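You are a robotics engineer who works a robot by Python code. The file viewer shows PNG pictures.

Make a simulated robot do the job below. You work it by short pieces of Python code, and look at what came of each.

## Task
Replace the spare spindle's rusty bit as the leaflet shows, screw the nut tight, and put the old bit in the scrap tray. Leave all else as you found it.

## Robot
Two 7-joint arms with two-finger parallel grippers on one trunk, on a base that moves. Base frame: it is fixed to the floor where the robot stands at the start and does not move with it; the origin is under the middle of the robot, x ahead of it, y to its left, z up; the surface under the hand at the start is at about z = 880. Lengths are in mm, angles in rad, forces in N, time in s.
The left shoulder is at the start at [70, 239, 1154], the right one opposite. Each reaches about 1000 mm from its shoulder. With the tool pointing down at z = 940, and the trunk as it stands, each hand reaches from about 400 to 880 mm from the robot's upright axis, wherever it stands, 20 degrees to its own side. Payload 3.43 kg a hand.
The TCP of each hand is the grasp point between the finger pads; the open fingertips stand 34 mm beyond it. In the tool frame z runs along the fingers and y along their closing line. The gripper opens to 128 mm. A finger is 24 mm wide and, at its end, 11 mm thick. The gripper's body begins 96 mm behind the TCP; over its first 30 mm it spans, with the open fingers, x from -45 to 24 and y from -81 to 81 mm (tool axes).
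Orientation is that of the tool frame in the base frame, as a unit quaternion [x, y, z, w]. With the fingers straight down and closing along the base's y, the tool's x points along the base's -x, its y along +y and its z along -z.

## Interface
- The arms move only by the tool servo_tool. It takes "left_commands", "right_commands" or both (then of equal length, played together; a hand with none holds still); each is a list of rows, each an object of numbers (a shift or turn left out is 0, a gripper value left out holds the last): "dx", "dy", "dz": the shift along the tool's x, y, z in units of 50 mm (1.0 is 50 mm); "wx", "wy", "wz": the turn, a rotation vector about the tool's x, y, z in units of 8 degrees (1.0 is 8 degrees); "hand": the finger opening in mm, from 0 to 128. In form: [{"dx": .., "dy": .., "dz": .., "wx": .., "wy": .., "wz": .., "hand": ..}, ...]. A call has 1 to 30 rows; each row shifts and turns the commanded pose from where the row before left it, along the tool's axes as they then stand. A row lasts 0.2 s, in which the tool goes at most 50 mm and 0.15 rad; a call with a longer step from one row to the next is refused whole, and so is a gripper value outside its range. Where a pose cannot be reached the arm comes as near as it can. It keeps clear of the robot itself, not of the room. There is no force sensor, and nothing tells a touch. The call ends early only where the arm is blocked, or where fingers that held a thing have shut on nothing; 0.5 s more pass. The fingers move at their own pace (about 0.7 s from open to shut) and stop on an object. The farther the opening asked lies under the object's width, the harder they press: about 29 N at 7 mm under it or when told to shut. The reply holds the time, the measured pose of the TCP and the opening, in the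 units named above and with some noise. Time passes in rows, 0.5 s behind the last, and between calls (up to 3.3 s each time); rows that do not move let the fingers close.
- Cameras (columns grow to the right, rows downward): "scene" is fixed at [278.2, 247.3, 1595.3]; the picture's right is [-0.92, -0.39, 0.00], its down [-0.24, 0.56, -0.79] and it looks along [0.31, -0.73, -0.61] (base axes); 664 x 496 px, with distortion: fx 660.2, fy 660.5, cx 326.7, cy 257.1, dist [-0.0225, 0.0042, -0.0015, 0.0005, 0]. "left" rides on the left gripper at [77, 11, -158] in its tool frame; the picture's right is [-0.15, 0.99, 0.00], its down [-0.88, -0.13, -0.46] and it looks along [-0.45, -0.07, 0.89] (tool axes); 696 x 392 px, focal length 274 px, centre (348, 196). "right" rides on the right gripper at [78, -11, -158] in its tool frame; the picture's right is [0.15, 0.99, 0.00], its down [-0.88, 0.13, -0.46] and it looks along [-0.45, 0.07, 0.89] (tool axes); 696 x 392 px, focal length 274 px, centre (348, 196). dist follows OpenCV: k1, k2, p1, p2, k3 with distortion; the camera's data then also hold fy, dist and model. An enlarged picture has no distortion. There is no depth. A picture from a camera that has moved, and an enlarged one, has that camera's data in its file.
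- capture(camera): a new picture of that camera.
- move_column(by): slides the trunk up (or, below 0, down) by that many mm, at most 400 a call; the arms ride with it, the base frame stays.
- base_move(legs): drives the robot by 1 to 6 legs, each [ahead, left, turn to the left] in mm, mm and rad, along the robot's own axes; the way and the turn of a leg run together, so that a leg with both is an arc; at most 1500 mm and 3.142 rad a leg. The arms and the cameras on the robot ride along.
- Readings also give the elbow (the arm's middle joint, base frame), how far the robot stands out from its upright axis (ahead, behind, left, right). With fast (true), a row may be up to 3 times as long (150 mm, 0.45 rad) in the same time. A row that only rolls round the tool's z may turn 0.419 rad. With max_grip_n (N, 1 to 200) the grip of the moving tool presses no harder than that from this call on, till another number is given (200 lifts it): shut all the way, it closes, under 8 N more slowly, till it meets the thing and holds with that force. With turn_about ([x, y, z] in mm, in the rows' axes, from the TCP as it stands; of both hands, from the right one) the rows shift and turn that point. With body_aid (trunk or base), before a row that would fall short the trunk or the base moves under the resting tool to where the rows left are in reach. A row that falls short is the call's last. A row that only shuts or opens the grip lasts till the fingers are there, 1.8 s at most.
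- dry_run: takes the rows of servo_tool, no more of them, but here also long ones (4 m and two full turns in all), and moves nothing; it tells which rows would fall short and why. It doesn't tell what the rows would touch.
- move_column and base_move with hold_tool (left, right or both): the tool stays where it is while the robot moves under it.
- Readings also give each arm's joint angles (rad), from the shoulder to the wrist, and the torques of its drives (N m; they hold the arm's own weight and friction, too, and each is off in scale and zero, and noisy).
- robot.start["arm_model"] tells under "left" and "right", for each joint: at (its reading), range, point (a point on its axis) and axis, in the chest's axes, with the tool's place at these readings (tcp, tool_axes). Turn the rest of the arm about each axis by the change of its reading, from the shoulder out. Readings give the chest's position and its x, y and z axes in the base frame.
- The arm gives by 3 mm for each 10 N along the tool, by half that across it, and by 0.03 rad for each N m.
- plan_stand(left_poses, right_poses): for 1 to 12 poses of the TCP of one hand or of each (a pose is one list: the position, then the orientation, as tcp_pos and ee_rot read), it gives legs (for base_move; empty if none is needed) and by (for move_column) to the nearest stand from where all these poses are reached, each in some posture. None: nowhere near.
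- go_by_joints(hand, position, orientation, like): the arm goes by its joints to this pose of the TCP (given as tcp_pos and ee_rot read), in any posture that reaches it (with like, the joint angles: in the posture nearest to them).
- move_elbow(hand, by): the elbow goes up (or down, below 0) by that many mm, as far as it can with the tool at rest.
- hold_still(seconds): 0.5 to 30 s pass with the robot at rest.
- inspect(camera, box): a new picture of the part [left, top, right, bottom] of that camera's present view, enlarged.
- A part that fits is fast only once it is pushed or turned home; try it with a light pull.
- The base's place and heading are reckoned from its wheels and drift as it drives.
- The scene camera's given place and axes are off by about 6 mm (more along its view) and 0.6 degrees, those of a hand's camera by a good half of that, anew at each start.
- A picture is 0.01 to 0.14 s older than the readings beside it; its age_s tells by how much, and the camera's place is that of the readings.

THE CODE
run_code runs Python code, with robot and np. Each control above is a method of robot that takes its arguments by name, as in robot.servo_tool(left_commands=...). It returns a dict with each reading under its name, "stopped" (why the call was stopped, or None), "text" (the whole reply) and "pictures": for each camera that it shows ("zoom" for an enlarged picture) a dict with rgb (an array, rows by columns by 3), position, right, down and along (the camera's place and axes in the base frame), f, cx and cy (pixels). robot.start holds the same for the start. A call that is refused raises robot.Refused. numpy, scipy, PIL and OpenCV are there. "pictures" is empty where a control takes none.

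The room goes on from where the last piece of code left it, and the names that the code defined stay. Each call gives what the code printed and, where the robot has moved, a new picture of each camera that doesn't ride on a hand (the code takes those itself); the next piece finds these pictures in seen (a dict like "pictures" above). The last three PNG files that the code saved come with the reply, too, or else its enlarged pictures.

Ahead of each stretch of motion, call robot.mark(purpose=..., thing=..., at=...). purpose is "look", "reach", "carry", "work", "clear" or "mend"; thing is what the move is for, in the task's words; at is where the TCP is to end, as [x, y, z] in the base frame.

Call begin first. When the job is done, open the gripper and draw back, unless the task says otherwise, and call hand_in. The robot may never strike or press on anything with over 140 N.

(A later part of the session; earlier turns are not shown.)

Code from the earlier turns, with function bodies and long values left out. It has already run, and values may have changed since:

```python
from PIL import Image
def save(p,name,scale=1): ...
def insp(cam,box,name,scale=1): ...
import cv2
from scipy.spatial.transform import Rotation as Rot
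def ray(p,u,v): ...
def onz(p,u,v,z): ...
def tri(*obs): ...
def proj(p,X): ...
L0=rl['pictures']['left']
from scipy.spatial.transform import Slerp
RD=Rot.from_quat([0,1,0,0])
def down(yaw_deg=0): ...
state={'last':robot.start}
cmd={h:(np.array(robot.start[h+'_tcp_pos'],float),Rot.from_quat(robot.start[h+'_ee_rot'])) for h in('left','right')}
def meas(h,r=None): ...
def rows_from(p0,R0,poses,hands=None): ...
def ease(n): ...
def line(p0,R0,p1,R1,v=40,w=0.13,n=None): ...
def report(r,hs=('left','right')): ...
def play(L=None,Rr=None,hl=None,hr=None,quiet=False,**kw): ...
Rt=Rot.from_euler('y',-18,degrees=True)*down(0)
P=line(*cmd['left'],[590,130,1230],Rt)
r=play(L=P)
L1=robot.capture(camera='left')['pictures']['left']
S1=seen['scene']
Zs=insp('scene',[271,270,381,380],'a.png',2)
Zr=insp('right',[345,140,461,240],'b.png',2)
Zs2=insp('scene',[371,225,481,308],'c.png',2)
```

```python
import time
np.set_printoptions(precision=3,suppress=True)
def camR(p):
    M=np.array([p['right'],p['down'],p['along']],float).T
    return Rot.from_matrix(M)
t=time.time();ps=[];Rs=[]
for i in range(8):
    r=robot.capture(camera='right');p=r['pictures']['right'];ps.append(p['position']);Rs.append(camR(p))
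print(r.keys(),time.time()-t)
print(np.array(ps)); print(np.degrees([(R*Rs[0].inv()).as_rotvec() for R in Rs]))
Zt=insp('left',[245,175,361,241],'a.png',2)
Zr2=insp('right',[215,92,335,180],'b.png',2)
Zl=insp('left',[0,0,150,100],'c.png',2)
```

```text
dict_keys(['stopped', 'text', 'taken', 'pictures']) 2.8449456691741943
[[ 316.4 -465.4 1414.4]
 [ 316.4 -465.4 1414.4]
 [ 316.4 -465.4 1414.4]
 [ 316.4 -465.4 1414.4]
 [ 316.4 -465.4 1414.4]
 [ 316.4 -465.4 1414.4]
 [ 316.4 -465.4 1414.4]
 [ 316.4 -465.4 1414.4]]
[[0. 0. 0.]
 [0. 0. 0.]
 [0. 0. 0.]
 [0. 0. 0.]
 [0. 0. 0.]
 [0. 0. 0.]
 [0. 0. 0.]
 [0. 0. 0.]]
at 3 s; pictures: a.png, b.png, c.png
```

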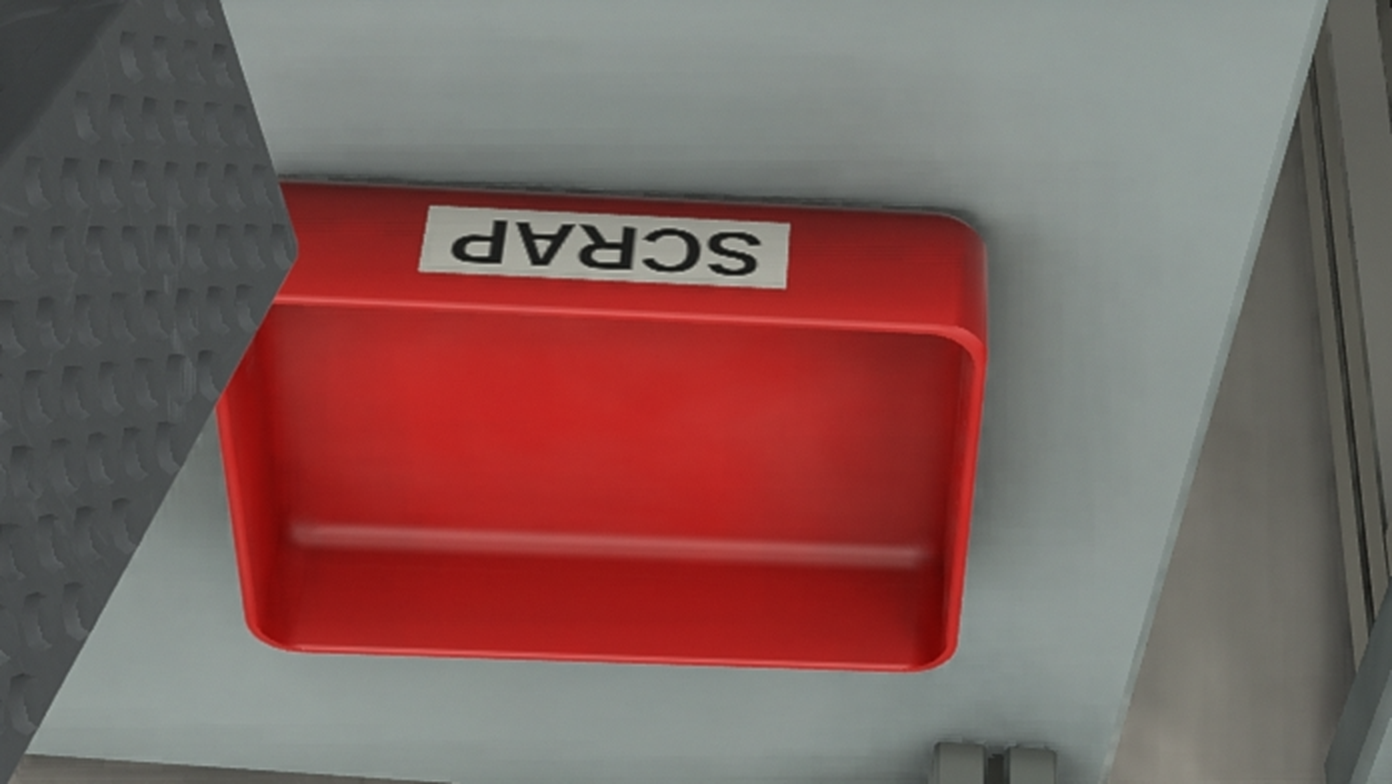

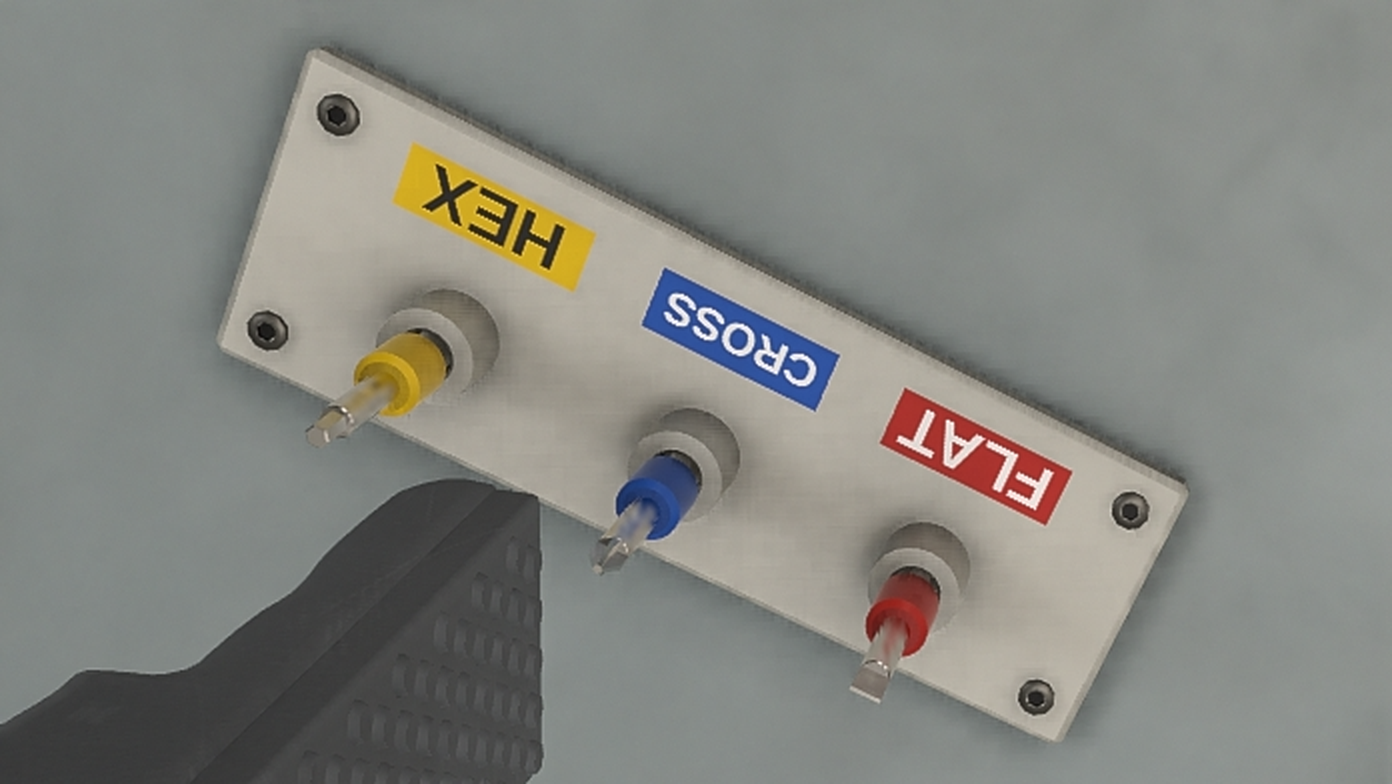

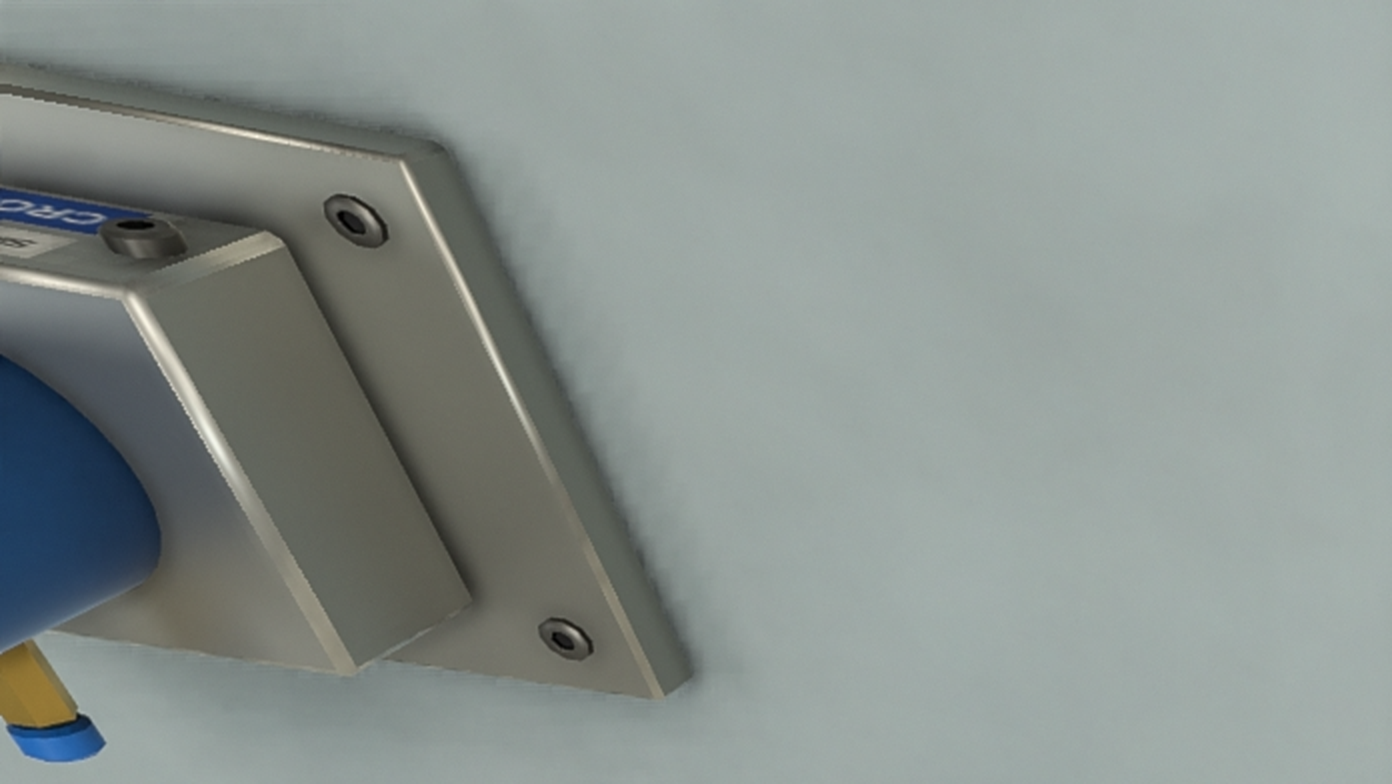

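```python
np.set_printoptions(precision=2,suppress=True)
for z in (880,885):
    print('tray front bottom',onz(Zt,280/2,181/2,z),onz(Zt,950/2,213/2,z),'floor back',onz(Zt,290/2,530/2,z+3),onz(Zt,930/2,550/2,z+3))
for z in (915,920,925):
    print(z,'rim',[onz(Zt,u/2,v/2,z)[:2] for u,v in[(275,301),(985,330),(955,672),(250,648)]])
print('table left edge',onz(L1,812/2,0,882),onz(L1,675/2,487/2,882))
print('table front edge',onz(L0,1037/2,196/2,882),onz(L0,110/2,0,882))
print('post',onz(L1,655/2,477/2,882))
print('leaflet top right',tri((S1,248,110),(L0,65/2,724/2)))
Zs3=insp('scene',[265,340,390,434],'a.png',2)
Zs4=insp('scene',[355,240,475,330],'b.png',2)
# arm model
AM=robot.start['arm_model']
def fk(h,q):
    m=AM[h]; R=Rot.identity(); t=np.zeros(3); pts=[];axs=[]
    for i in range(7):
        a=np.array(m['axis'][i]);a=a/np.linalg.norm(a);p=np.array(m['point'][i])
        pts.append(R.apply(p)+t);axs.append(R.apply(a))
        Ri=Rot.from_rotvec(a*(q[i]-m['at'][i])); ti=p-Ri.apply(p)
        t=R.apply(ti)+t; R=R*Ri
    return R.apply(m['tcp'])+t, R*Rot.from_matrix(np.array(m['tool_axes']).T),np.array(pts),np.array(axs)
def chest(r=None):
    r=r or state['last']; return np.array(r['chest position']),Rot.from_matrix(np.array(r['chest axes']).T)
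for h in('left','right'):
    p,R,_,_=fk(h,state['last'][h+'_joint angles']); c,C=chest(); print(h,C.apply(p)+c,state['last'][h+'_tcp_pos'])
def dry(h,poses):
    return robot.dry_run(**{h+'_commands':rows_from(*cmd[h],[(np.array(p,float),R) for p,R in poses])})['text']
print(dry('right',[([530,-337,1150],down(0)),([530,-337,1026],down(0))]))
print(dry('left',[([530,-150,1150],down(0)),([530,-337,1150],down(0)),([530,-337,1060],down(0))]))
```

```text
tray front bottom [889.47 -87.26 880.  ] [923.17  41.98 880.  ] floor back [ 989.32 -120.25  883.  ] [1023.93   16.7   883.  ]
tray front bottom [885.04 -84.85 885.  ] [918.39  43.03 885.  ] floor back [ 983.81 -117.48  888.  ] [1018.05   18.03  888.  ]
915 rim [array([888.71, -82.25]), array([922.49,  49.61]), array([1028.36,   21.96]), array([ 989.73, -124.09])]
920 rim [array([883.93, -79.71]), array([917.34,  50.66]), array([1022.01,   23.32]), array([ 983.82, -121.08])]
925 rim [array([879.16, -77.17]), array([912.18,  51.71]), array([1015.66,   24.68]), array([ 977.9 , -118.07])]
table left edge [561.15 236.37 882.  ] [1134.19   38.21  882.  ]
table front edge [551.97 234.35 882.  ] [ 297.43 -503.28  882.  ]
post [1103.77   14.06  882.  ]
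leaflet top right (array([ 701.29, -474.33, 1208.35]), [3.4, 3.4])
left [ 585.24  133.39 1233.91] [590.0, 130.8, 1232.1]
right [ 389.84 -452.82 1258.92] [393.9, -455.7, 1256.1]
every row is in reach
left hand would fall short: row 2, 3 (row 2: joint 2 at its end (1 is at the shoulder); short by 70.0 mm and 0.0 rad; no clear posture reaches the last pose from here; it does with the base 0.0 mm ahead and -100.0 to the left; it does with the tool turned by [-0.262, 0.0, 0.0] rad about the base axes; with body_aid the robot looks for a place from which the rows are in reach)
at 3 s; pictures: scene, a.png, b.png
```

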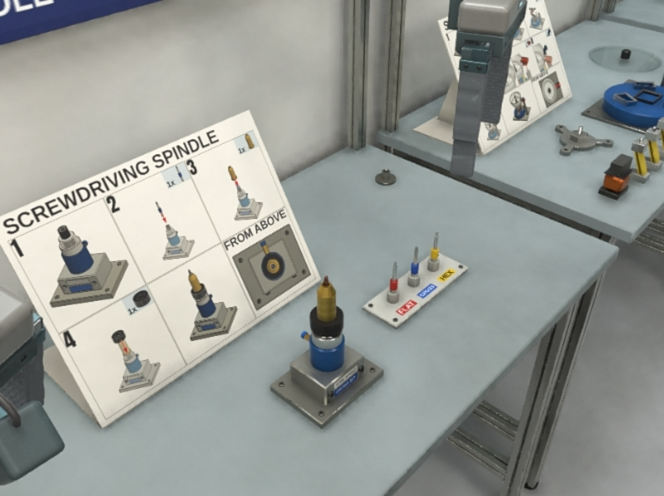

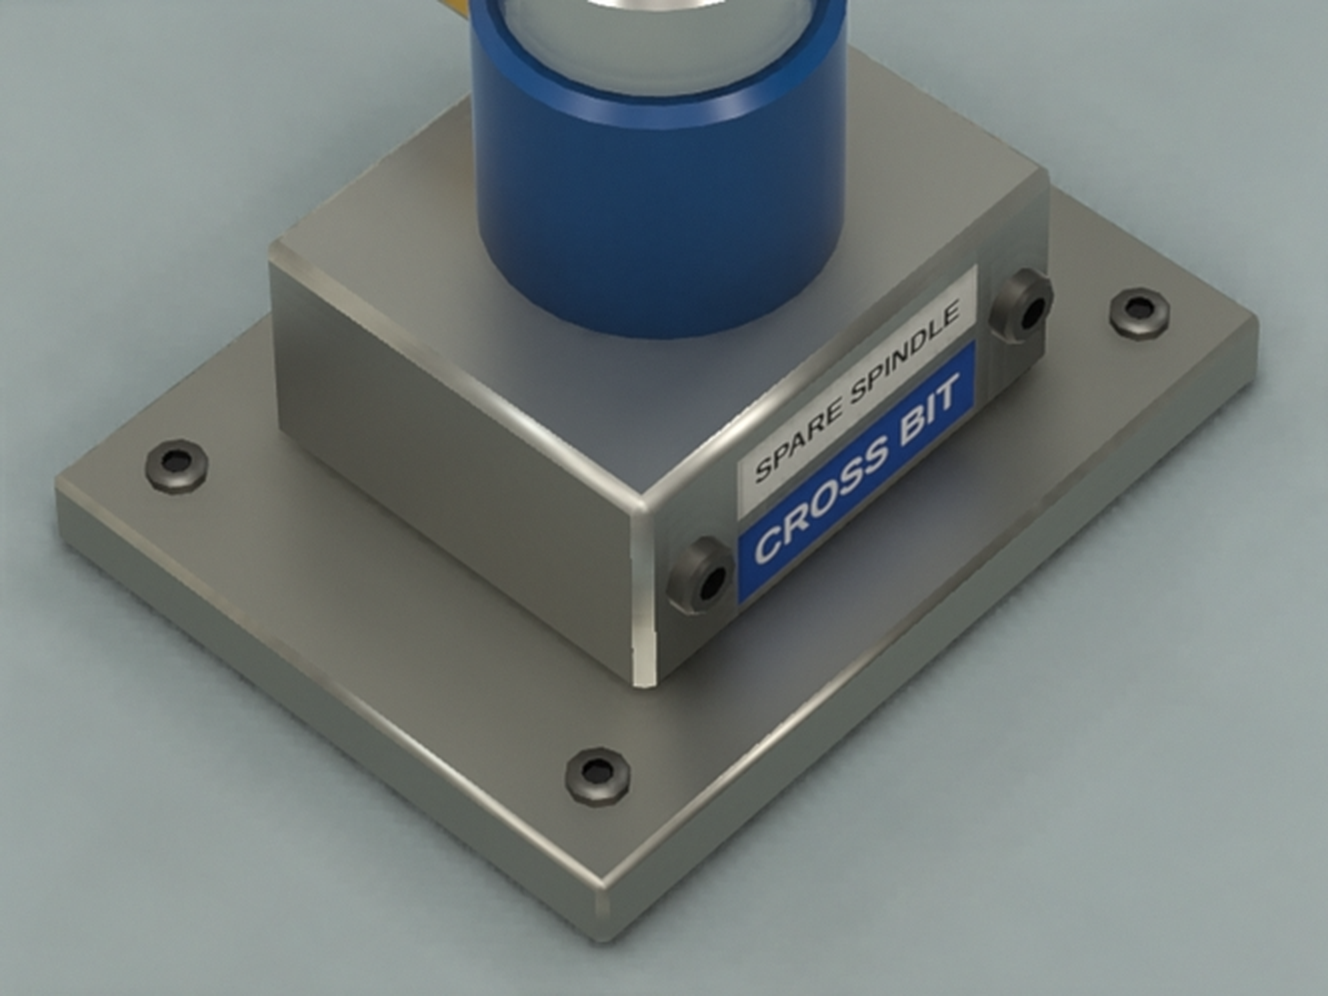

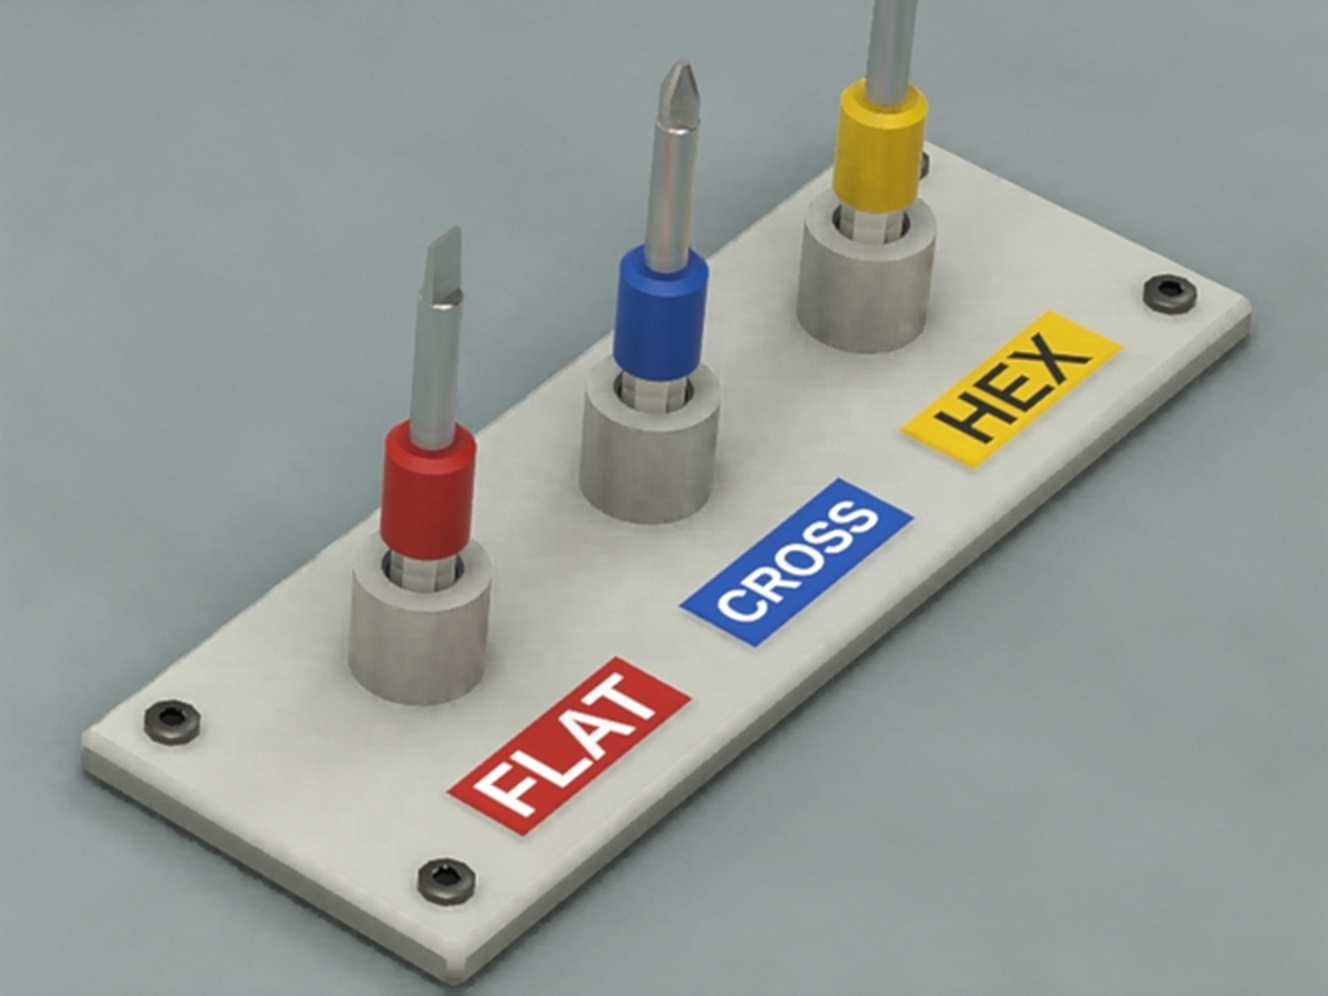

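```python
from scipy.optimize import least_squares
OBS=[]  # (cam, viewid, pic, name, u, v, sigma)
def slim(p): return {k:(np.array(v) if isinstance(v,np.ndarray) else v) for k,v in p.items() if k!='rgb'}
def add(cam,vid,p,d,s=2,sig=0.6):
    for n,(u,v) in d.items(): OBS.append((cam,vid,slim(p),n,(u+0.5)/s,(v+0.5)/s,sig))
add('scene','s',Zs3,dict(sBL=(177,461),sFL=(597,770),sFR=(1139,308)))
add('scene','s',Zs4,dict(rBL=(172,716),rFL=(446,875),rFR=(1170,288),ctip=(683,63),lBL=(680,606),lFL=(754,647),lFR=(914,517),lBR=(840,477)))
add('scene','s',Zs,dict(stop=(666,131)))
add('right','r0',Zr,dict(sFR=(530,124),sFL=(878,303),sBR=(383,366),stop=(760,689)))
add('right','r0',Zr2,dict(rFR=(337,115),rBR=(266,331),rFL=(1130,511),rBL=(1036,698),ctip=(600,570),lBL=(817,411),lFL=(840,355),lFR=(664,268),lBR=(641,324)))
add('left','l1',Zl,dict(sFL=(351,222),sBL=(562,641)))
add('left','l0',L0,dict(sFR=(356,218),sFL=(476,240),sBL=(476,318),rFR=(24,203),rFL=(240,242),rBL=(249,294)),sig=0.5)
CAL={c:np.zeros(6) for c in('scene','left','right')}; VOFF={}; PT={}
def corr(cam,p,vid=None,cal=None,voff=None):
    c=CAL[cam] if cal is None else cal
    R=camR(p); o=np.array(p['position'],float)+R.apply(c[:3]); R=R*Rot.from_rotvec(c[3:])
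    v=voff if voff is not None else VOFF.get(vid)
    if v is not None: o=o+v[:3]; R=Rot.from_rotvec(v[3:])*R
    M=R.as_matrix(); q=dict(p); q.update(position=o,right=M[:,0],down=M[:,1],along=M[:,2]); return q
def BA(verbose=True,sp=0.3,sr=0.0012):
    names=sorted({o[3] for o in OBS}); vids=sorted({o[1] for o in OBS if o[0]!='scene'}); cams=list(CAL)
    for n in names:
        if n not in PT:
            ob=[(corr(o[0],o[2]),o[4],o[5]) for o in OBS if o[3]==n]
            PT[n]=tri(*ob)[0] if len(ob)>1 else onz(*ob[0],892)
    x0=np.concatenate([CAL[c] for c in cams]+[VOFF.get(v,np.zeros(6)) for v in vids]+[PT[n] for n in names])
    ci=np.array([cams.index(o[0]) for o in OBS]); vi=np.array([vids.index(o[1]) if o[0]!='scene' else len(vids) for o in OBS]); ni=np.array([names.index(o[3]) for o in OBS])
    R0_=Rot.concatenate([camR(o[2]) for o in OBS]); O0=np.array([o[2]['position'] for o in OBS]); F=np.array([o[2]['f'] for o in OBS]); C=np.array([[o[2]['cx'],o[2]['cy']] for o in OBS]); UV=np.array([o[4:6] for o in OBS]); SG=np.array([o[6] for o in OBS])
    def un(x): return x[:18].reshape(3,6),x[18:18+6*len(vids)].reshape(-1,6),x[18+6*len(vids):].reshape(-1,3)
    def rp(x):
        c,v,X=un(x); v2=np.vstack([v,np.zeros(6)])
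        o=O0+R0_.apply(c[ci,:3])+v2[vi,:3]; R=Rot.from_rotvec(v2[vi,3:])*R0_*Rot.from_rotvec(c[ci,3:])
        d=R.inv().apply(X[ni]-o); return (C+F[:,None]*d[:,:2]/d[:,2:]-UV)
    def res(x):
        c,v,X=un(x); g=dict(zip(names,X))
        r=[(rp(x)/SG[:,None]).ravel(),c[0]/np.array([5,5,8,.008,.008,.008]),c[1]/np.array([3,3,4,.005,.005,.005]),c[2]/np.array([3,3,4,.005,.005,.005]),(v/np.array([sp]*3+[sr]*3)).ravel()]
        for k in 'sr':
            a,b,cc,d=[g[k+s] for s in('FL','FR','BR','BL')]
            r.append((a+cc-b-d)/0.1); r.append(np.array([a[2]-b[2],a[2]-d[2],(b-a)@(d-a)/np.linalg.norm(b-a)])/0.1)
        return np.concatenate(r)
    s=least_squares(res,x0,x_scale='jac',loss='soft_l1',f_scale=2); c,v,X=un(s.x)
    for i,k in enumerate(cams): CAL[k]=c[i]
    for i,k in enumerate(vids): VOFF[k]=v[i]
    for i,k in enumerate(names): PT[k]=X[i]
    sd=np.sqrt(np.diag(np.linalg.inv(s.jac.T@s.jac))); sc,sv,sX=un(sd); e=rp(s.x)
    print('rms px',np.sqrt((e**2).mean()),'n',len(OBS),'worst',[(OBS[i][1],OBS[i][3],e[i].round(1).tolist()) for i in np.argsort(-np.linalg.norm(e,axis=1))[:3]])
    if verbose:
        for i,k in enumerate(cams): print(k,c[i,:3],np.degrees(c[i,3:]),'sd',sc[i,:3],np.degrees(sc[i,3:]))
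        for i,k in enumerate(vids): print(k,v[i,:3],np.degrees(v[i,3:]))
        for i,k in enumerate(names): print(k,X[i],sX[i])
    print('plate centre',np.mean([PT['s'+s] for s in('FL','FR','BR','BL')],0))
BA()
Sc=corr('scene',S1)
bl=onz(Sc,103,428,882);br=onz(Sc,322,279,882);print(bl,br)
e=(bl-br)/np.linalg.norm(bl-br)
o,d=ray(Sc,248,110); t=((br-o)@e)/(d@e); print('top right',o+t*d, 'top left',o+t*d+bl-br)
```

```text
rms px 0.18711818078937933 n 33 worst [('l0', 'sFR', [-0.5, -0.2]), ('s', 'sFL', [0.2, 0.4]), ('r0', 'rFR', [-0.3, 0.3])]
scene [2.14 2.08 3.05] [ 0.01 -0.75 -0.03] sd [3.12 2.85 3.72] [0.15 0.19 0.17]
left [-0.77  0.24  1.62] [0.05 0.12 0.29] sd [2.41 2.33 2.72] [0.21 0.19 0.19]
right [ 1.13 -0.   -1.51] [-0.03  0.    0.01] sd [2.56 2.36 2.73] [0.19 0.2  0.17]
l0 [-0.02 -0.02  0.02] [-0.01  0.   -0.02]
l1 [ 0.03  0.01 -0.02] [ 0.02 -0.    0.02]
r0 [-0.01  0.01  0.01] [ 0. -0. -0.]
ctip [ 485.79 -581.85  969.33] [2.53 3.29 3.56]
lBL [ 472.1  -555.98  891.85] [2.62 3.27 3.89]
lBR [ 458.94 -594.15  891.48] [2.66 3.44 3.92]
lFL [ 459.45 -551.75  891.52] [2.62 3.24 3.88]
lFR [ 446.23 -589.53  891.42] [2.67 3.4  3.91]
rBL [ 531.61 -502.96  893.  ] [2.57 3.11 3.88]
rBR [ 471.61 -672.8   893.01] [2.75 3.82 3.89]
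rFL [ 484.54 -486.34  893.02] [2.55 3.03 3.88]
rFR [ 424.55 -656.19  893.03] [2.76 3.73 3.88]
sBL [ 586.43 -296.22  896.89] [2.58 2.65 3.81]
sBR [ 551.28 -396.34  896.88] [2.54 2.82 3.81]
sFL [ 514.86 -271.08  896.89] [2.49 2.57 3.8 ]
sFR [ 479.69 -371.18  896.88] [2.47 2.72 3.8 ]
stop [ 533.41 -333.69 1064.14] [2.31 2.5  3.11]
plate centre [ 533.06 -333.7   896.89]
[ 776.58 -143.73  882.  ] [ 634.65 -544.3   882.  ]
top right [ 783.11 -596.9  1141.46] top left [ 925.05 -196.33 1141.46]
at 3 s; pictures: none, as the robot has not moved
```

```python
for y in (-280,-300,-320,-340):
    print(y,dry('right',[([465,-395,1200],down(y/3)),([500,-365,1160],down(2*y/3)),([533,-334,1130],down(y)),([533,-334,1026],down(y))]))
def tilt(az,t,roll=0):
    return Rot.from_euler('z',az,degrees=True)*Rot.from_euler('y',-t,degrees=True)*down(roll)
for t in (30,40,50,60,70):
    print('R tray',t,dry('right',[([533,-334,1150],down(0)),([700,-80,1130],tilt(0,t/2)),([930,-30,1050],tilt(0,t)),([940,-30,960],tilt(0,t))]))
for t in (30,40,50,60):
    print('L tray',t,dry('left',[([930,-30,1050],tilt(-17,t)),([940,-30,960],tilt(-17,t))]))
for t in (30,45,60,90):
    print('L sleeve',t,dry('left',[([480,-200,1150],tilt(-70,t)),([533,-334,1050],tilt(-70,t)),([533,-334,1150],tilt(-70,t))]))
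q=lambda R:list(R.as_quat())
print(robot.plan_stand(left_poses=[[533,-334,1050]+q(down(-20)),[533,-334,1160]+q(down(-20)),[950,-30,960]+q(tilt(-15,20))],right_poses=[[533,-334,1026]+q(down(-20)),[533,-334,1160]+q(down(-20)),[486,-582,945]+q(down(-20))])['text'])
```

```text
-280 every row is in reach
-300 every row is in reach
-320 every row is in reach
-340 right hand would fall short: row 3, 4 (row 3: joint 2, 7 at its end (1 is at the shoulder); short by 8.0 mm and 0.262 rad; another posture of the arm reaches the last pose; with body_aid the robot looks for a place from which the rows are in reach)
R tray 30 right hand would fall short: row 2, 3, 4 (row 2: joint 1, 2 at its end (1 is at the shoulder); short by 112.0 mm and 0.087 rad; no clear posture reaches the last pose from here; it does with the base 100.0 mm ahead and 0.0 to the left; it does with the tool turned by [0.314, -0.367, 0.192] rad about the base axes; with body_aid the robot looks for a place from which the rows are in reach)
R tray 40 right hand would fall short: row 2, 3, 4 (row 2: joint 1, 2 at its end (1 is at the shoulder); short by 103.0 mm and 0.122 rad; another posture of the arm reaches the last pose; with body_aid the robot looks for a place from which the rows are in reach)
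R tray 50 right hand would fall short: row 2, 3, 4 (row 2: joint 1, 2 at its end (1 is at the shoulder); short by 94.0 mm and 0.14 rad; another posture of the arm reaches the last pose; with body_aid the robot looks for a place from which the rows are in reach)
R tray 60 right hand would fall short: row 2, 3, 4 (row 2: joint 1, 2 at its end (1 is at the shoulder); short by 84.0 mm and 0.14 rad; another posture of the arm reaches the last pose; with body_aid the robot looks for a place from which the rows are in reach)
R tray 70 right hand would fall short: row 2, 3, 4 (row 2: joint 1, 2 at its end (1 is at the shoulder); short by 76.0 mm and 0.157 rad; another posture of the arm reaches the last pose; with body_aid the robot looks for a place from which the rows are in reach)
L tray 30 left hand would fall short: row 1, 2 (row 1: joint 7 at its end (1 is at the shoulder); short by 25.0 mm and 0.017 rad; no clear posture reaches the last pose from here; it does with the base 100.0 mm ahead and 0.0 to the left; it does with the tool turned by [-0.157, -0.506, 0.0] rad about the base axes; with body_aid the robot looks for a place from which the rows are in reach)
L tray 40 every row is in reach
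L tray 50 every row is in reach
L tray 60 every row is in reach
L sleeve 30 every row is in reach
L sleeve 45 every row is in reach
L sleeve 60 every row is in reach
L sleeve 90 every row is in reach
legs: [[150.0, -75.0, 0.0], [0.0, 0.0, -0.262]]
by: 0.0
at 3 s; pictures: scene
```

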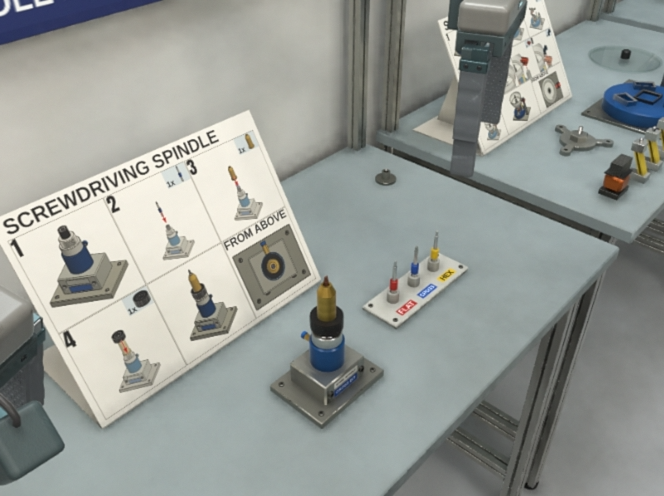

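```python
def ik(h,p,R,q0,fix=None):
    c,C=chest(); pc=C.inv().apply(np.array(p,float)-c); Rc=C.inv()*R
    def f(q):
        a,B,pts,_=fk(h,q); r=[(a-pc)/100,(B*Rc.inv()).as_rotvec(),(q-q0)*1e-3]
        if fix is not None: r.append([(pts[3][2]-fix)/100])
        return np.concatenate(r)
    s=least_squares(f,q0); return s.x,s.cost
q0=np.array(state['last']['right_joint angles'])
for p in ([533,-334,1026],[533,-334,1160],[486,-582,950],[420,-420,920],[400,-330,920],[600,-460,920]):
    print(p)
    for ez in (0,60,120,180,240):
        q_,c=ik('right',p,down(0),q0,ez); print('   ',ez,q_,round(c,4))
```

```text
[533, -334, 1026]
    0 [-1.63  2.15  1.96  1.96 -1.47  1.89 -2.16] 0.0
    60 [-1.34  2.12  1.57  1.96 -1.38  1.7  -2.19] 0.0
    120 [-1.05  2.15  1.18  1.96 -1.3   1.51 -2.23] 0.0
    180 [-0.82  2.24  0.84  1.96 -1.19  1.33 -2.3 ] 0.0
    240 [-0.65  2.37  0.55  1.96 -1.06  1.13 -2.4 ] 0.0
[533, -334, 1160]
    0 [-1.66  2.37  2.44  1.8  -1.42  2.37 -2.08] 0.0
    60 [-1.42  2.25  2.06  1.8  -1.31  2.12 -2.14] 0.0
    120 [-1.14  2.2   1.64  1.8  -1.21  1.91 -2.21] 0.0
    180 [-0.85  2.22  1.23  1.8  -1.11  1.72 -2.3 ] 0.0
    240 [-0.62  2.31  0.86  1.8  -0.98  1.53 -2.41] 0.0
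[486, -582, 950]
    0 [ 1.48  1.44 -1.38  1.77 -1.56  1.67 -2.82] 0.0
    60 [-0.74  1.76  0.68  1.77 -1.44  1.48 -2.83] 0.0
    120 [-0.46  1.9   0.25  1.77 -1.31  1.29 -2.87] 0.0
    180 [-0.41  2.08  0.01  1.77 -1.15  1.08 -2.94] 0.0
    240 [-0.44  2.29 -0.2   1.77 -0.88  0.85 -3.12] 0.0
[420, -420, 920]
    0 [-7.89  1.75  7.9   2.26 -1.57  1.58 -2.28] 0.0001
    60 [-0.9   1.8   0.8   2.26 -1.52  1.4  -2.28] 0.0
    120 [-0.59  1.93  0.4   2.26 -1.48  1.21 -2.3 ] 0.0
    180 [-0.49  2.09  0.17  2.26 -1.42  1.   -2.33] 0.0
    240 [-0.46  2.29 -0.01  2.26 -1.32  0.77 -2.39] 0.0
[400, -330, 920]
    0 [-1.59  1.91  1.6   2.42 -1.57  1.58 -1.95] 0.0
    60 [-1.17  1.95  1.11  2.42 -1.55  1.4  -1.95] 0.0
    120 [-0.88  2.04  0.73  2.42 -1.52  1.21 -1.96] 0.0
    180 [-0.7   2.18  0.45  2.42 -1.5   1.01 -1.97] 0.0
    240 [-0.6   2.36  0.24  2.42 -1.45  0.78 -2.  ] 0.0
[600, -460, 920]
    0 [-1.59  2.04  1.6   1.63 -1.58  1.58 -2.6 ] 0.0
    60 [-1.26  2.08  1.13  1.63 -1.43  1.39 -2.62] 0.0
    120 [-1.01  2.18  0.72  1.63 -1.27  1.19 -2.66] 0.0
    180 [-0.86  2.34  0.37  1.63 -1.04  0.97 -2.77] 0.0
    240 [-0.79  2.62 -0.01  1.63 -0.54  0.71 -3.11] 0.0
at 3 s; pictures: none, as the robot has not moved
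```

```python
from scipy.interpolate import PchipInterpolator
def path(h,wps,v=40,w=0.135,n=None,R0=None):
    """smooth path from the commanded pose through waypoints (pos, Rot)"""
    P=np.array([cmd[h][0]]+[np.array(p,float) for p,_ in wps]); Rs=[cmd[h][1]]+[R for _,R in wps]
    seg=[max(np.linalg.norm(P[i+1]-P[i])/v,(Rs[i].inv()*Rs[i+1]).magnitude()/w,1e-3) for i in range(len(wps))]
    T=np.r_[0,np.cumsum(seg)]; fp=PchipInterpolator(T,P); fr=Slerp(T,Rot.concatenate(Rs))
    tt=np.linspace(0,T[-1],600); pp=fp(tt); rr_=fr(tt)
    ds=np.maximum(np.maximum(np.linalg.norm(np.diff(pp,axis=0),axis=1)/v,(rr_[:-1].inv()*rr_[1:]).magnitude()/w),1e-9); S=np.r_[0,np.cumsum(ds)]
    if n is None:
        n=1
        while np.diff(np.r_[0,ease(n)]).max()*S[-1]>1.0: n+=1
    ts=np.clip(np.interp(ease(n)*S[-1],S,tt),0,T[-1])
    return [(fp(t),fr(t)) for t in ts]
def zoom_at(cam,X,z=6,base=None):
    base=base or robot.capture(camera=cam)['pictures'][cam]
    H,W=base['rgb'].shape[:2]; u,v=proj(corr(cam,base),X)
    if not(0<=u<W and 0<=v<H): return None
    w,h=W/z,H/z; l=float(np.clip(u-w/2,0,W-w)); t=float(np.clip(v-h/2,0,H-h))
    return robot.inspect(camera=cam,box=[int(l),int(t),int(l)+int(np.ceil(w)),min(H,int(t)+int(h))])['pictures']['zoom']
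def ortho(pc,rgb,X,half=8,res=0.05):
    n=int(2*half/res); g=(np.arange(n)+0.5)*res-half; gx,gy=np.meshgrid(g,g)
    Q=np.stack([X[0]-gy,X[1]-gx,np.full_like(gx,X[2])],-1)-pc['position']; z=Q@pc['along']
    u=pc['cx']+pc['f']*(Q@pc['right'])/z-0.5; v=pc['cy']+pc['f']*(Q@pc['down'])/z-0.5
    return cv2.remap(np.asarray(rgb).astype(np.uint8),u.astype(np.float32),v.astype(np.float32),cv2.INTER_CUBIC)
SCREWS=[k+s for k in 'sr' for s in('FL','FR','BR','BL')]
def find_screws(cam,name='s.png',names=SCREWS,half=10,res=0.1):
    base=robot.capture(camera=cam)['pictures'][cam]; out={}; tiles=[]
    n=int(12/res)+1; g=(np.arange(n)-n//2)*res; rr_=np.hypot(*np.meshgrid(g,g))
    T=np.where(rr_<2.0,0.15,np.where(rr_<4.4,0.55,1.0)).astype(np.float32); T=cv2.GaussianBlur(T,(0,0),2)
    for k in names:
        p=zoom_at(cam,PT[k],6,base)
        if p is None: continue
        pc=corr(cam,p); im=ortho(pc,p['rgb'],PT[k],half,res); G=cv2.GaussianBlur(im.astype(np.float32).mean(2),(0,0),1)
        M=cv2.matchTemplate(G,T,cv2.TM_CCOEFF_NORMED); _,sc,_,loc=cv2.minMaxLoc(M); cx,cy=loc[0]+n//2,loc[1]+n//2
        yy,xx=np.mgrid[:G.shape[0],:G.shape[1]]; ok=sc>0.55
        if ok:
            # circle fit of the dark socket by radial gradient
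            best=None
            ang=np.linspace(0,2*np.pi,36,endpoint=False); LG=np.log(G+15)
            for it in range(4):
                rs=np.arange(0.8,3.1,0.05)/res
                xs=(cx+np.outer(np.cos(ang),rs)).astype(np.float32); ys=(cy+np.outer(np.sin(ang),rs)).astype(np.float32)
                pr=cv2.remap(LG,xs,ys,cv2.INTER_LINEAR); d=cv2.GaussianBlur(np.gradient(pr,axis=1),(7,1),1.5); j=d.argmax(1); wv=np.clip(d.max(1),0,None); wv=np.minimum(wv/ (np.median(wv)+1e-9),1)
                ex=cx+np.cos(ang)*rs[j]; ey=cy+np.sin(ang)*rs[j]
                s=least_squares(lambda c:wv*(np.hypot(ex-c[0],ey-c[1])-c[2]),[cx,cy,2/res],loss='cauchy',f_scale=0.2/res); cx,cy,rad=s.x
            ok=1.5<rad*res<2.5 and np.median(abs(s.fun))*res<0.16
        if ok:
            X=np.array([PT[k][0]-((cy+0.5)*res-half),PT[k][1]-((cx+0.5)*res-half),PT[k][2]]); uv=proj(pc,X); out[k]=(slim(p),uv,X-PT[k])
            cv2.circle(im,(int(round(cx)),int(round(cy))),int(rad),(255,0,0),1)
        cv2.putText(im,'%s %.2f'%(k,sc),(2,14),0,0.5,(255,255,0),1); tiles.append(im)
    if tiles: Image.fromarray(np.hstack(tiles)).save(name)
    print({k:v[2][:2].round(2).tolist() for k,v in out.items()})
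    return base,out
def commit(cam,vid,out,skip=()):
    for k,(p,uv,_) in out.items():
        if k not in skip: OBS.append((cam,vid,p,k,uv[0],uv[1],0.5))
P=path('right',[([485,-380,1185],down(-150))])
print(len(P))
robot.mark(purpose='reach',thing='nut',at=[533,-334,1030])
r=play(Rr=P,hr=np.linspace(128,96,len(P)))
b,out=find_screws('right'); save(b,'r.png',2)
Zt1=zoom_at('right',PT['stop'],6,b)
if Zt1: save(Zt1,'a.png',2)
```

```text
21
stopped: None clock 7.4
right [ 484.3 -380.1 1187.3] err [-0.7 -0.1  2.3] rot err deg [-0.05 -0.25  0.02] gap 96.0
  q [-0.26, 2.36, 0.459, 1.878, -0.829, 1.426, 0.021] tau [20.62, 16.49, 4.55, -5.58, -0.09, -0.06, 0.04]
{'sFL': [1.48, -0.33], 'sFR': [1.38, -0.42], 'sBR': [1.63, -0.53], 'sBL': [1.62, -0.41], 'rFL': [1.61, -0.59], 'rBL': [1.77, -0.59]}
at 7 s; pictures: scene, s.png, r.png, a.png
```

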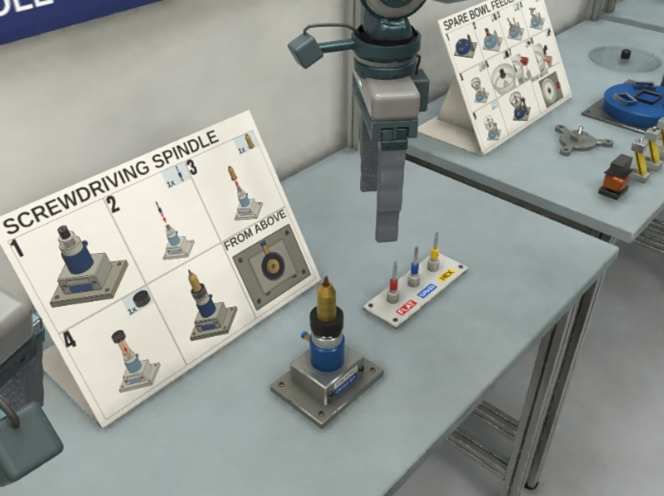

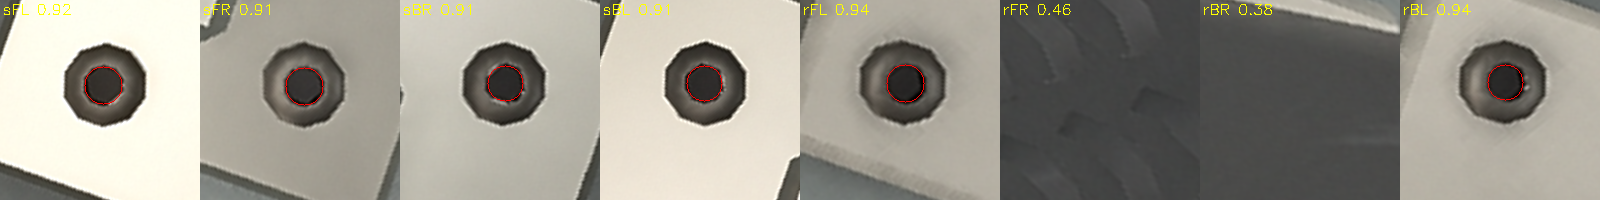

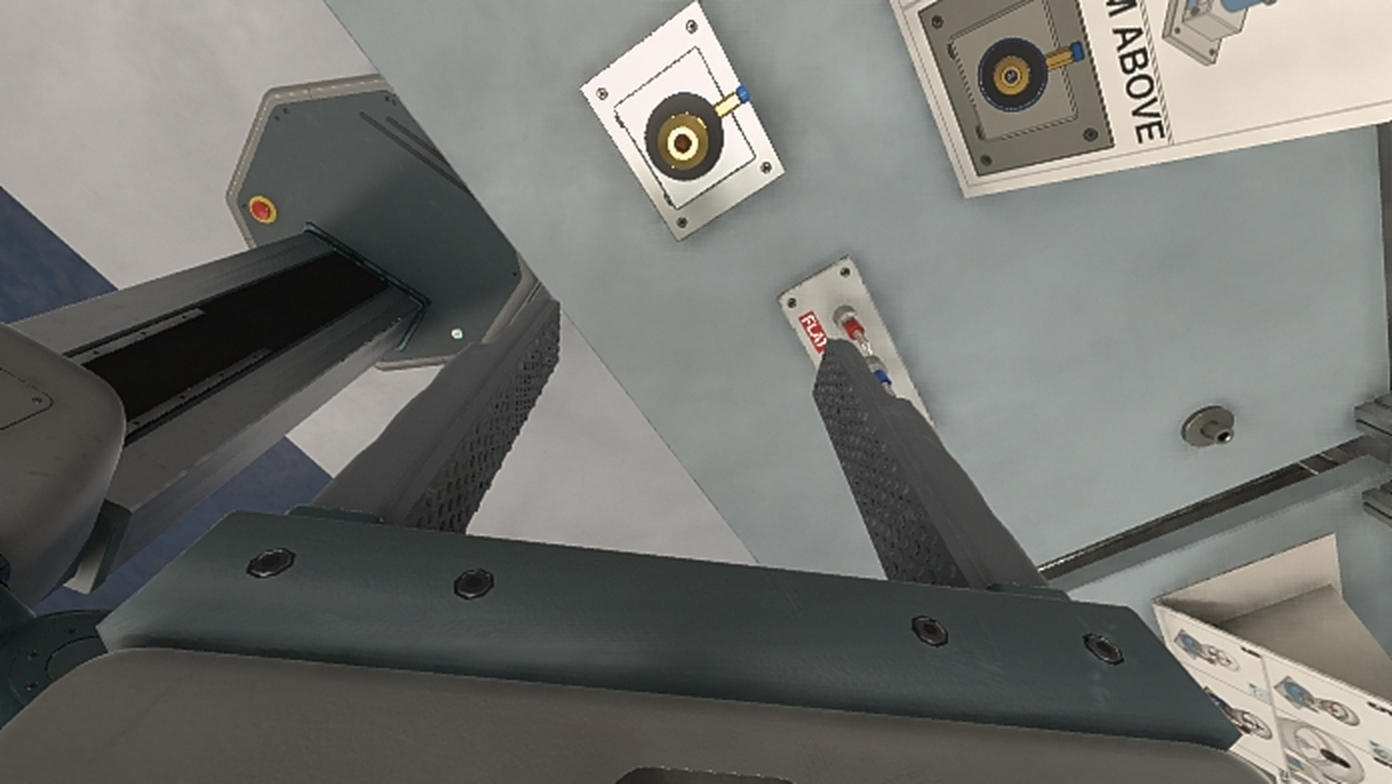

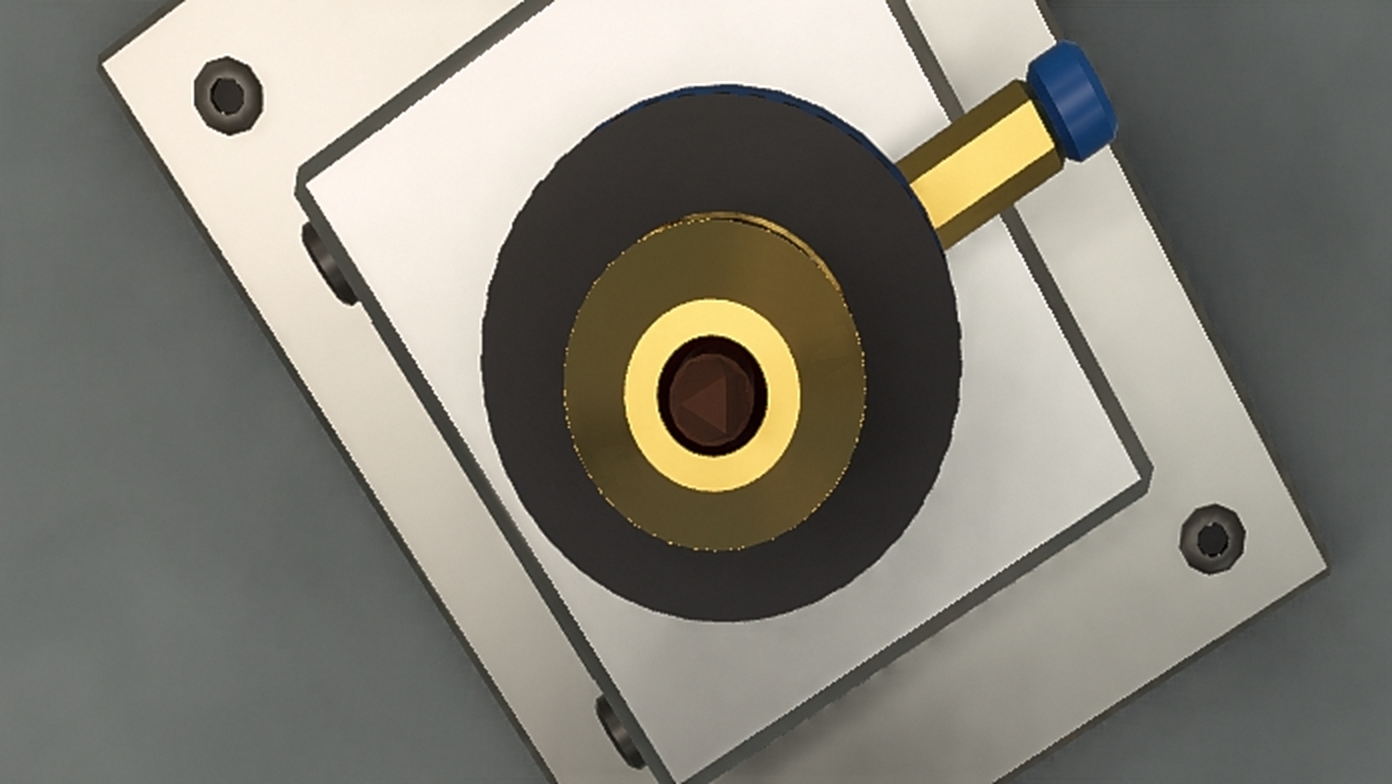

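```python
commit('right','r1',out); add('right','r1',Zt1,dict(stop=(712.5,396)))
BA(False); print(PT['stop'])
AX=PT['stop'][:2].copy()
P=path('right',[([AX[0],AX[1],1115],down(-288))])
print(len(P))
r=play(Rr=P,hr=np.linspace(96,62,len(P))); print(r['text'])
b,out=find_screws('right'); save(b,'r.png',2)
Zt2=zoom_at('right',PT['stop']-[0,0,20],4,b)
if Zt2: save(Zt2,'a.png',2)
```

```text
rms px 0.17019449027651096 n 40 worst [('l0', 'sFR', [-0.5, -0.2]), ('r0', 'lBL', [0.1, -0.4]), ('r0', 'rFR', [-0.3, 0.3])]
plate centre [ 533.79 -334.18  897.24]
[ 533.79 -334.16 1064.52]
20
stopped: None clock 13.1
right [ 533.3 -331.1 1117.4] err [-0.49  3.06  2.4 ] rot err deg [-0.07  0.09  0.27] gap 60.9
  q [-0.489, 2.424, 0.546, 1.88, -0.887, 1.269, 2.524] tau [26.06, 12.48, 4.64, -5.02, -0.06, 0.05, 0.04]
clock: 13.1
left_tcp_pos: [590.2, 132.1, 1231.2]
left_ee_rot: [0.001, 0.988, 0.001, 0.157]
left_finger_gap: 127.8
left_joint angles: [2.138, 0.546, -1.518, 1.747, -1.328, 1.71, -1.92]
left_joint torques: [22.67, -2.57, 4.22, -4.33, 0.2, -0.06, 0.22]
left_elbow: [394.7, 435.6, 1360.5]
right_tcp_pos: [533.3, -331.1, 1117.4]
right_ee_rot: [-0.59, 0.808, 0.0, -0.001]
right_finger_gap: 60.9
right_joint angles: [-0.489, 2.424, 0.546, 1.88, -0.887, 1.269, 2.524]
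right_joint torques: [26.06, 12.48, 4.64, -5.02, -0.06, 0.05, 0.04]
right_elbow: [253.2, -506.0, 1434.8]
right joints allow a turn about the tool's z of: [0.524, -5.76]
trunk travel left (down, up): [-634.0, 306.0]
robot x, y, heading: [1.5, -1.0, -0.002]
stands out: [611.0, 299.0, 503.0, 597.0]
chest position: [5.0, -0.4, 1153.7]
chest axes: [[1.0, 0.0, -0.0037], [0.0, 1.0, 0.0005], [0.0037, -0.0005, 1.0]]
{'sFL': [1.94, -0.36], 'sFR': [1.93, -0.63], 'sBR': [2.26, -0.64], 'sBL': [2.21, -0.41]}
at 13 s; pictures: scene, s.png, r.png, a.png
```

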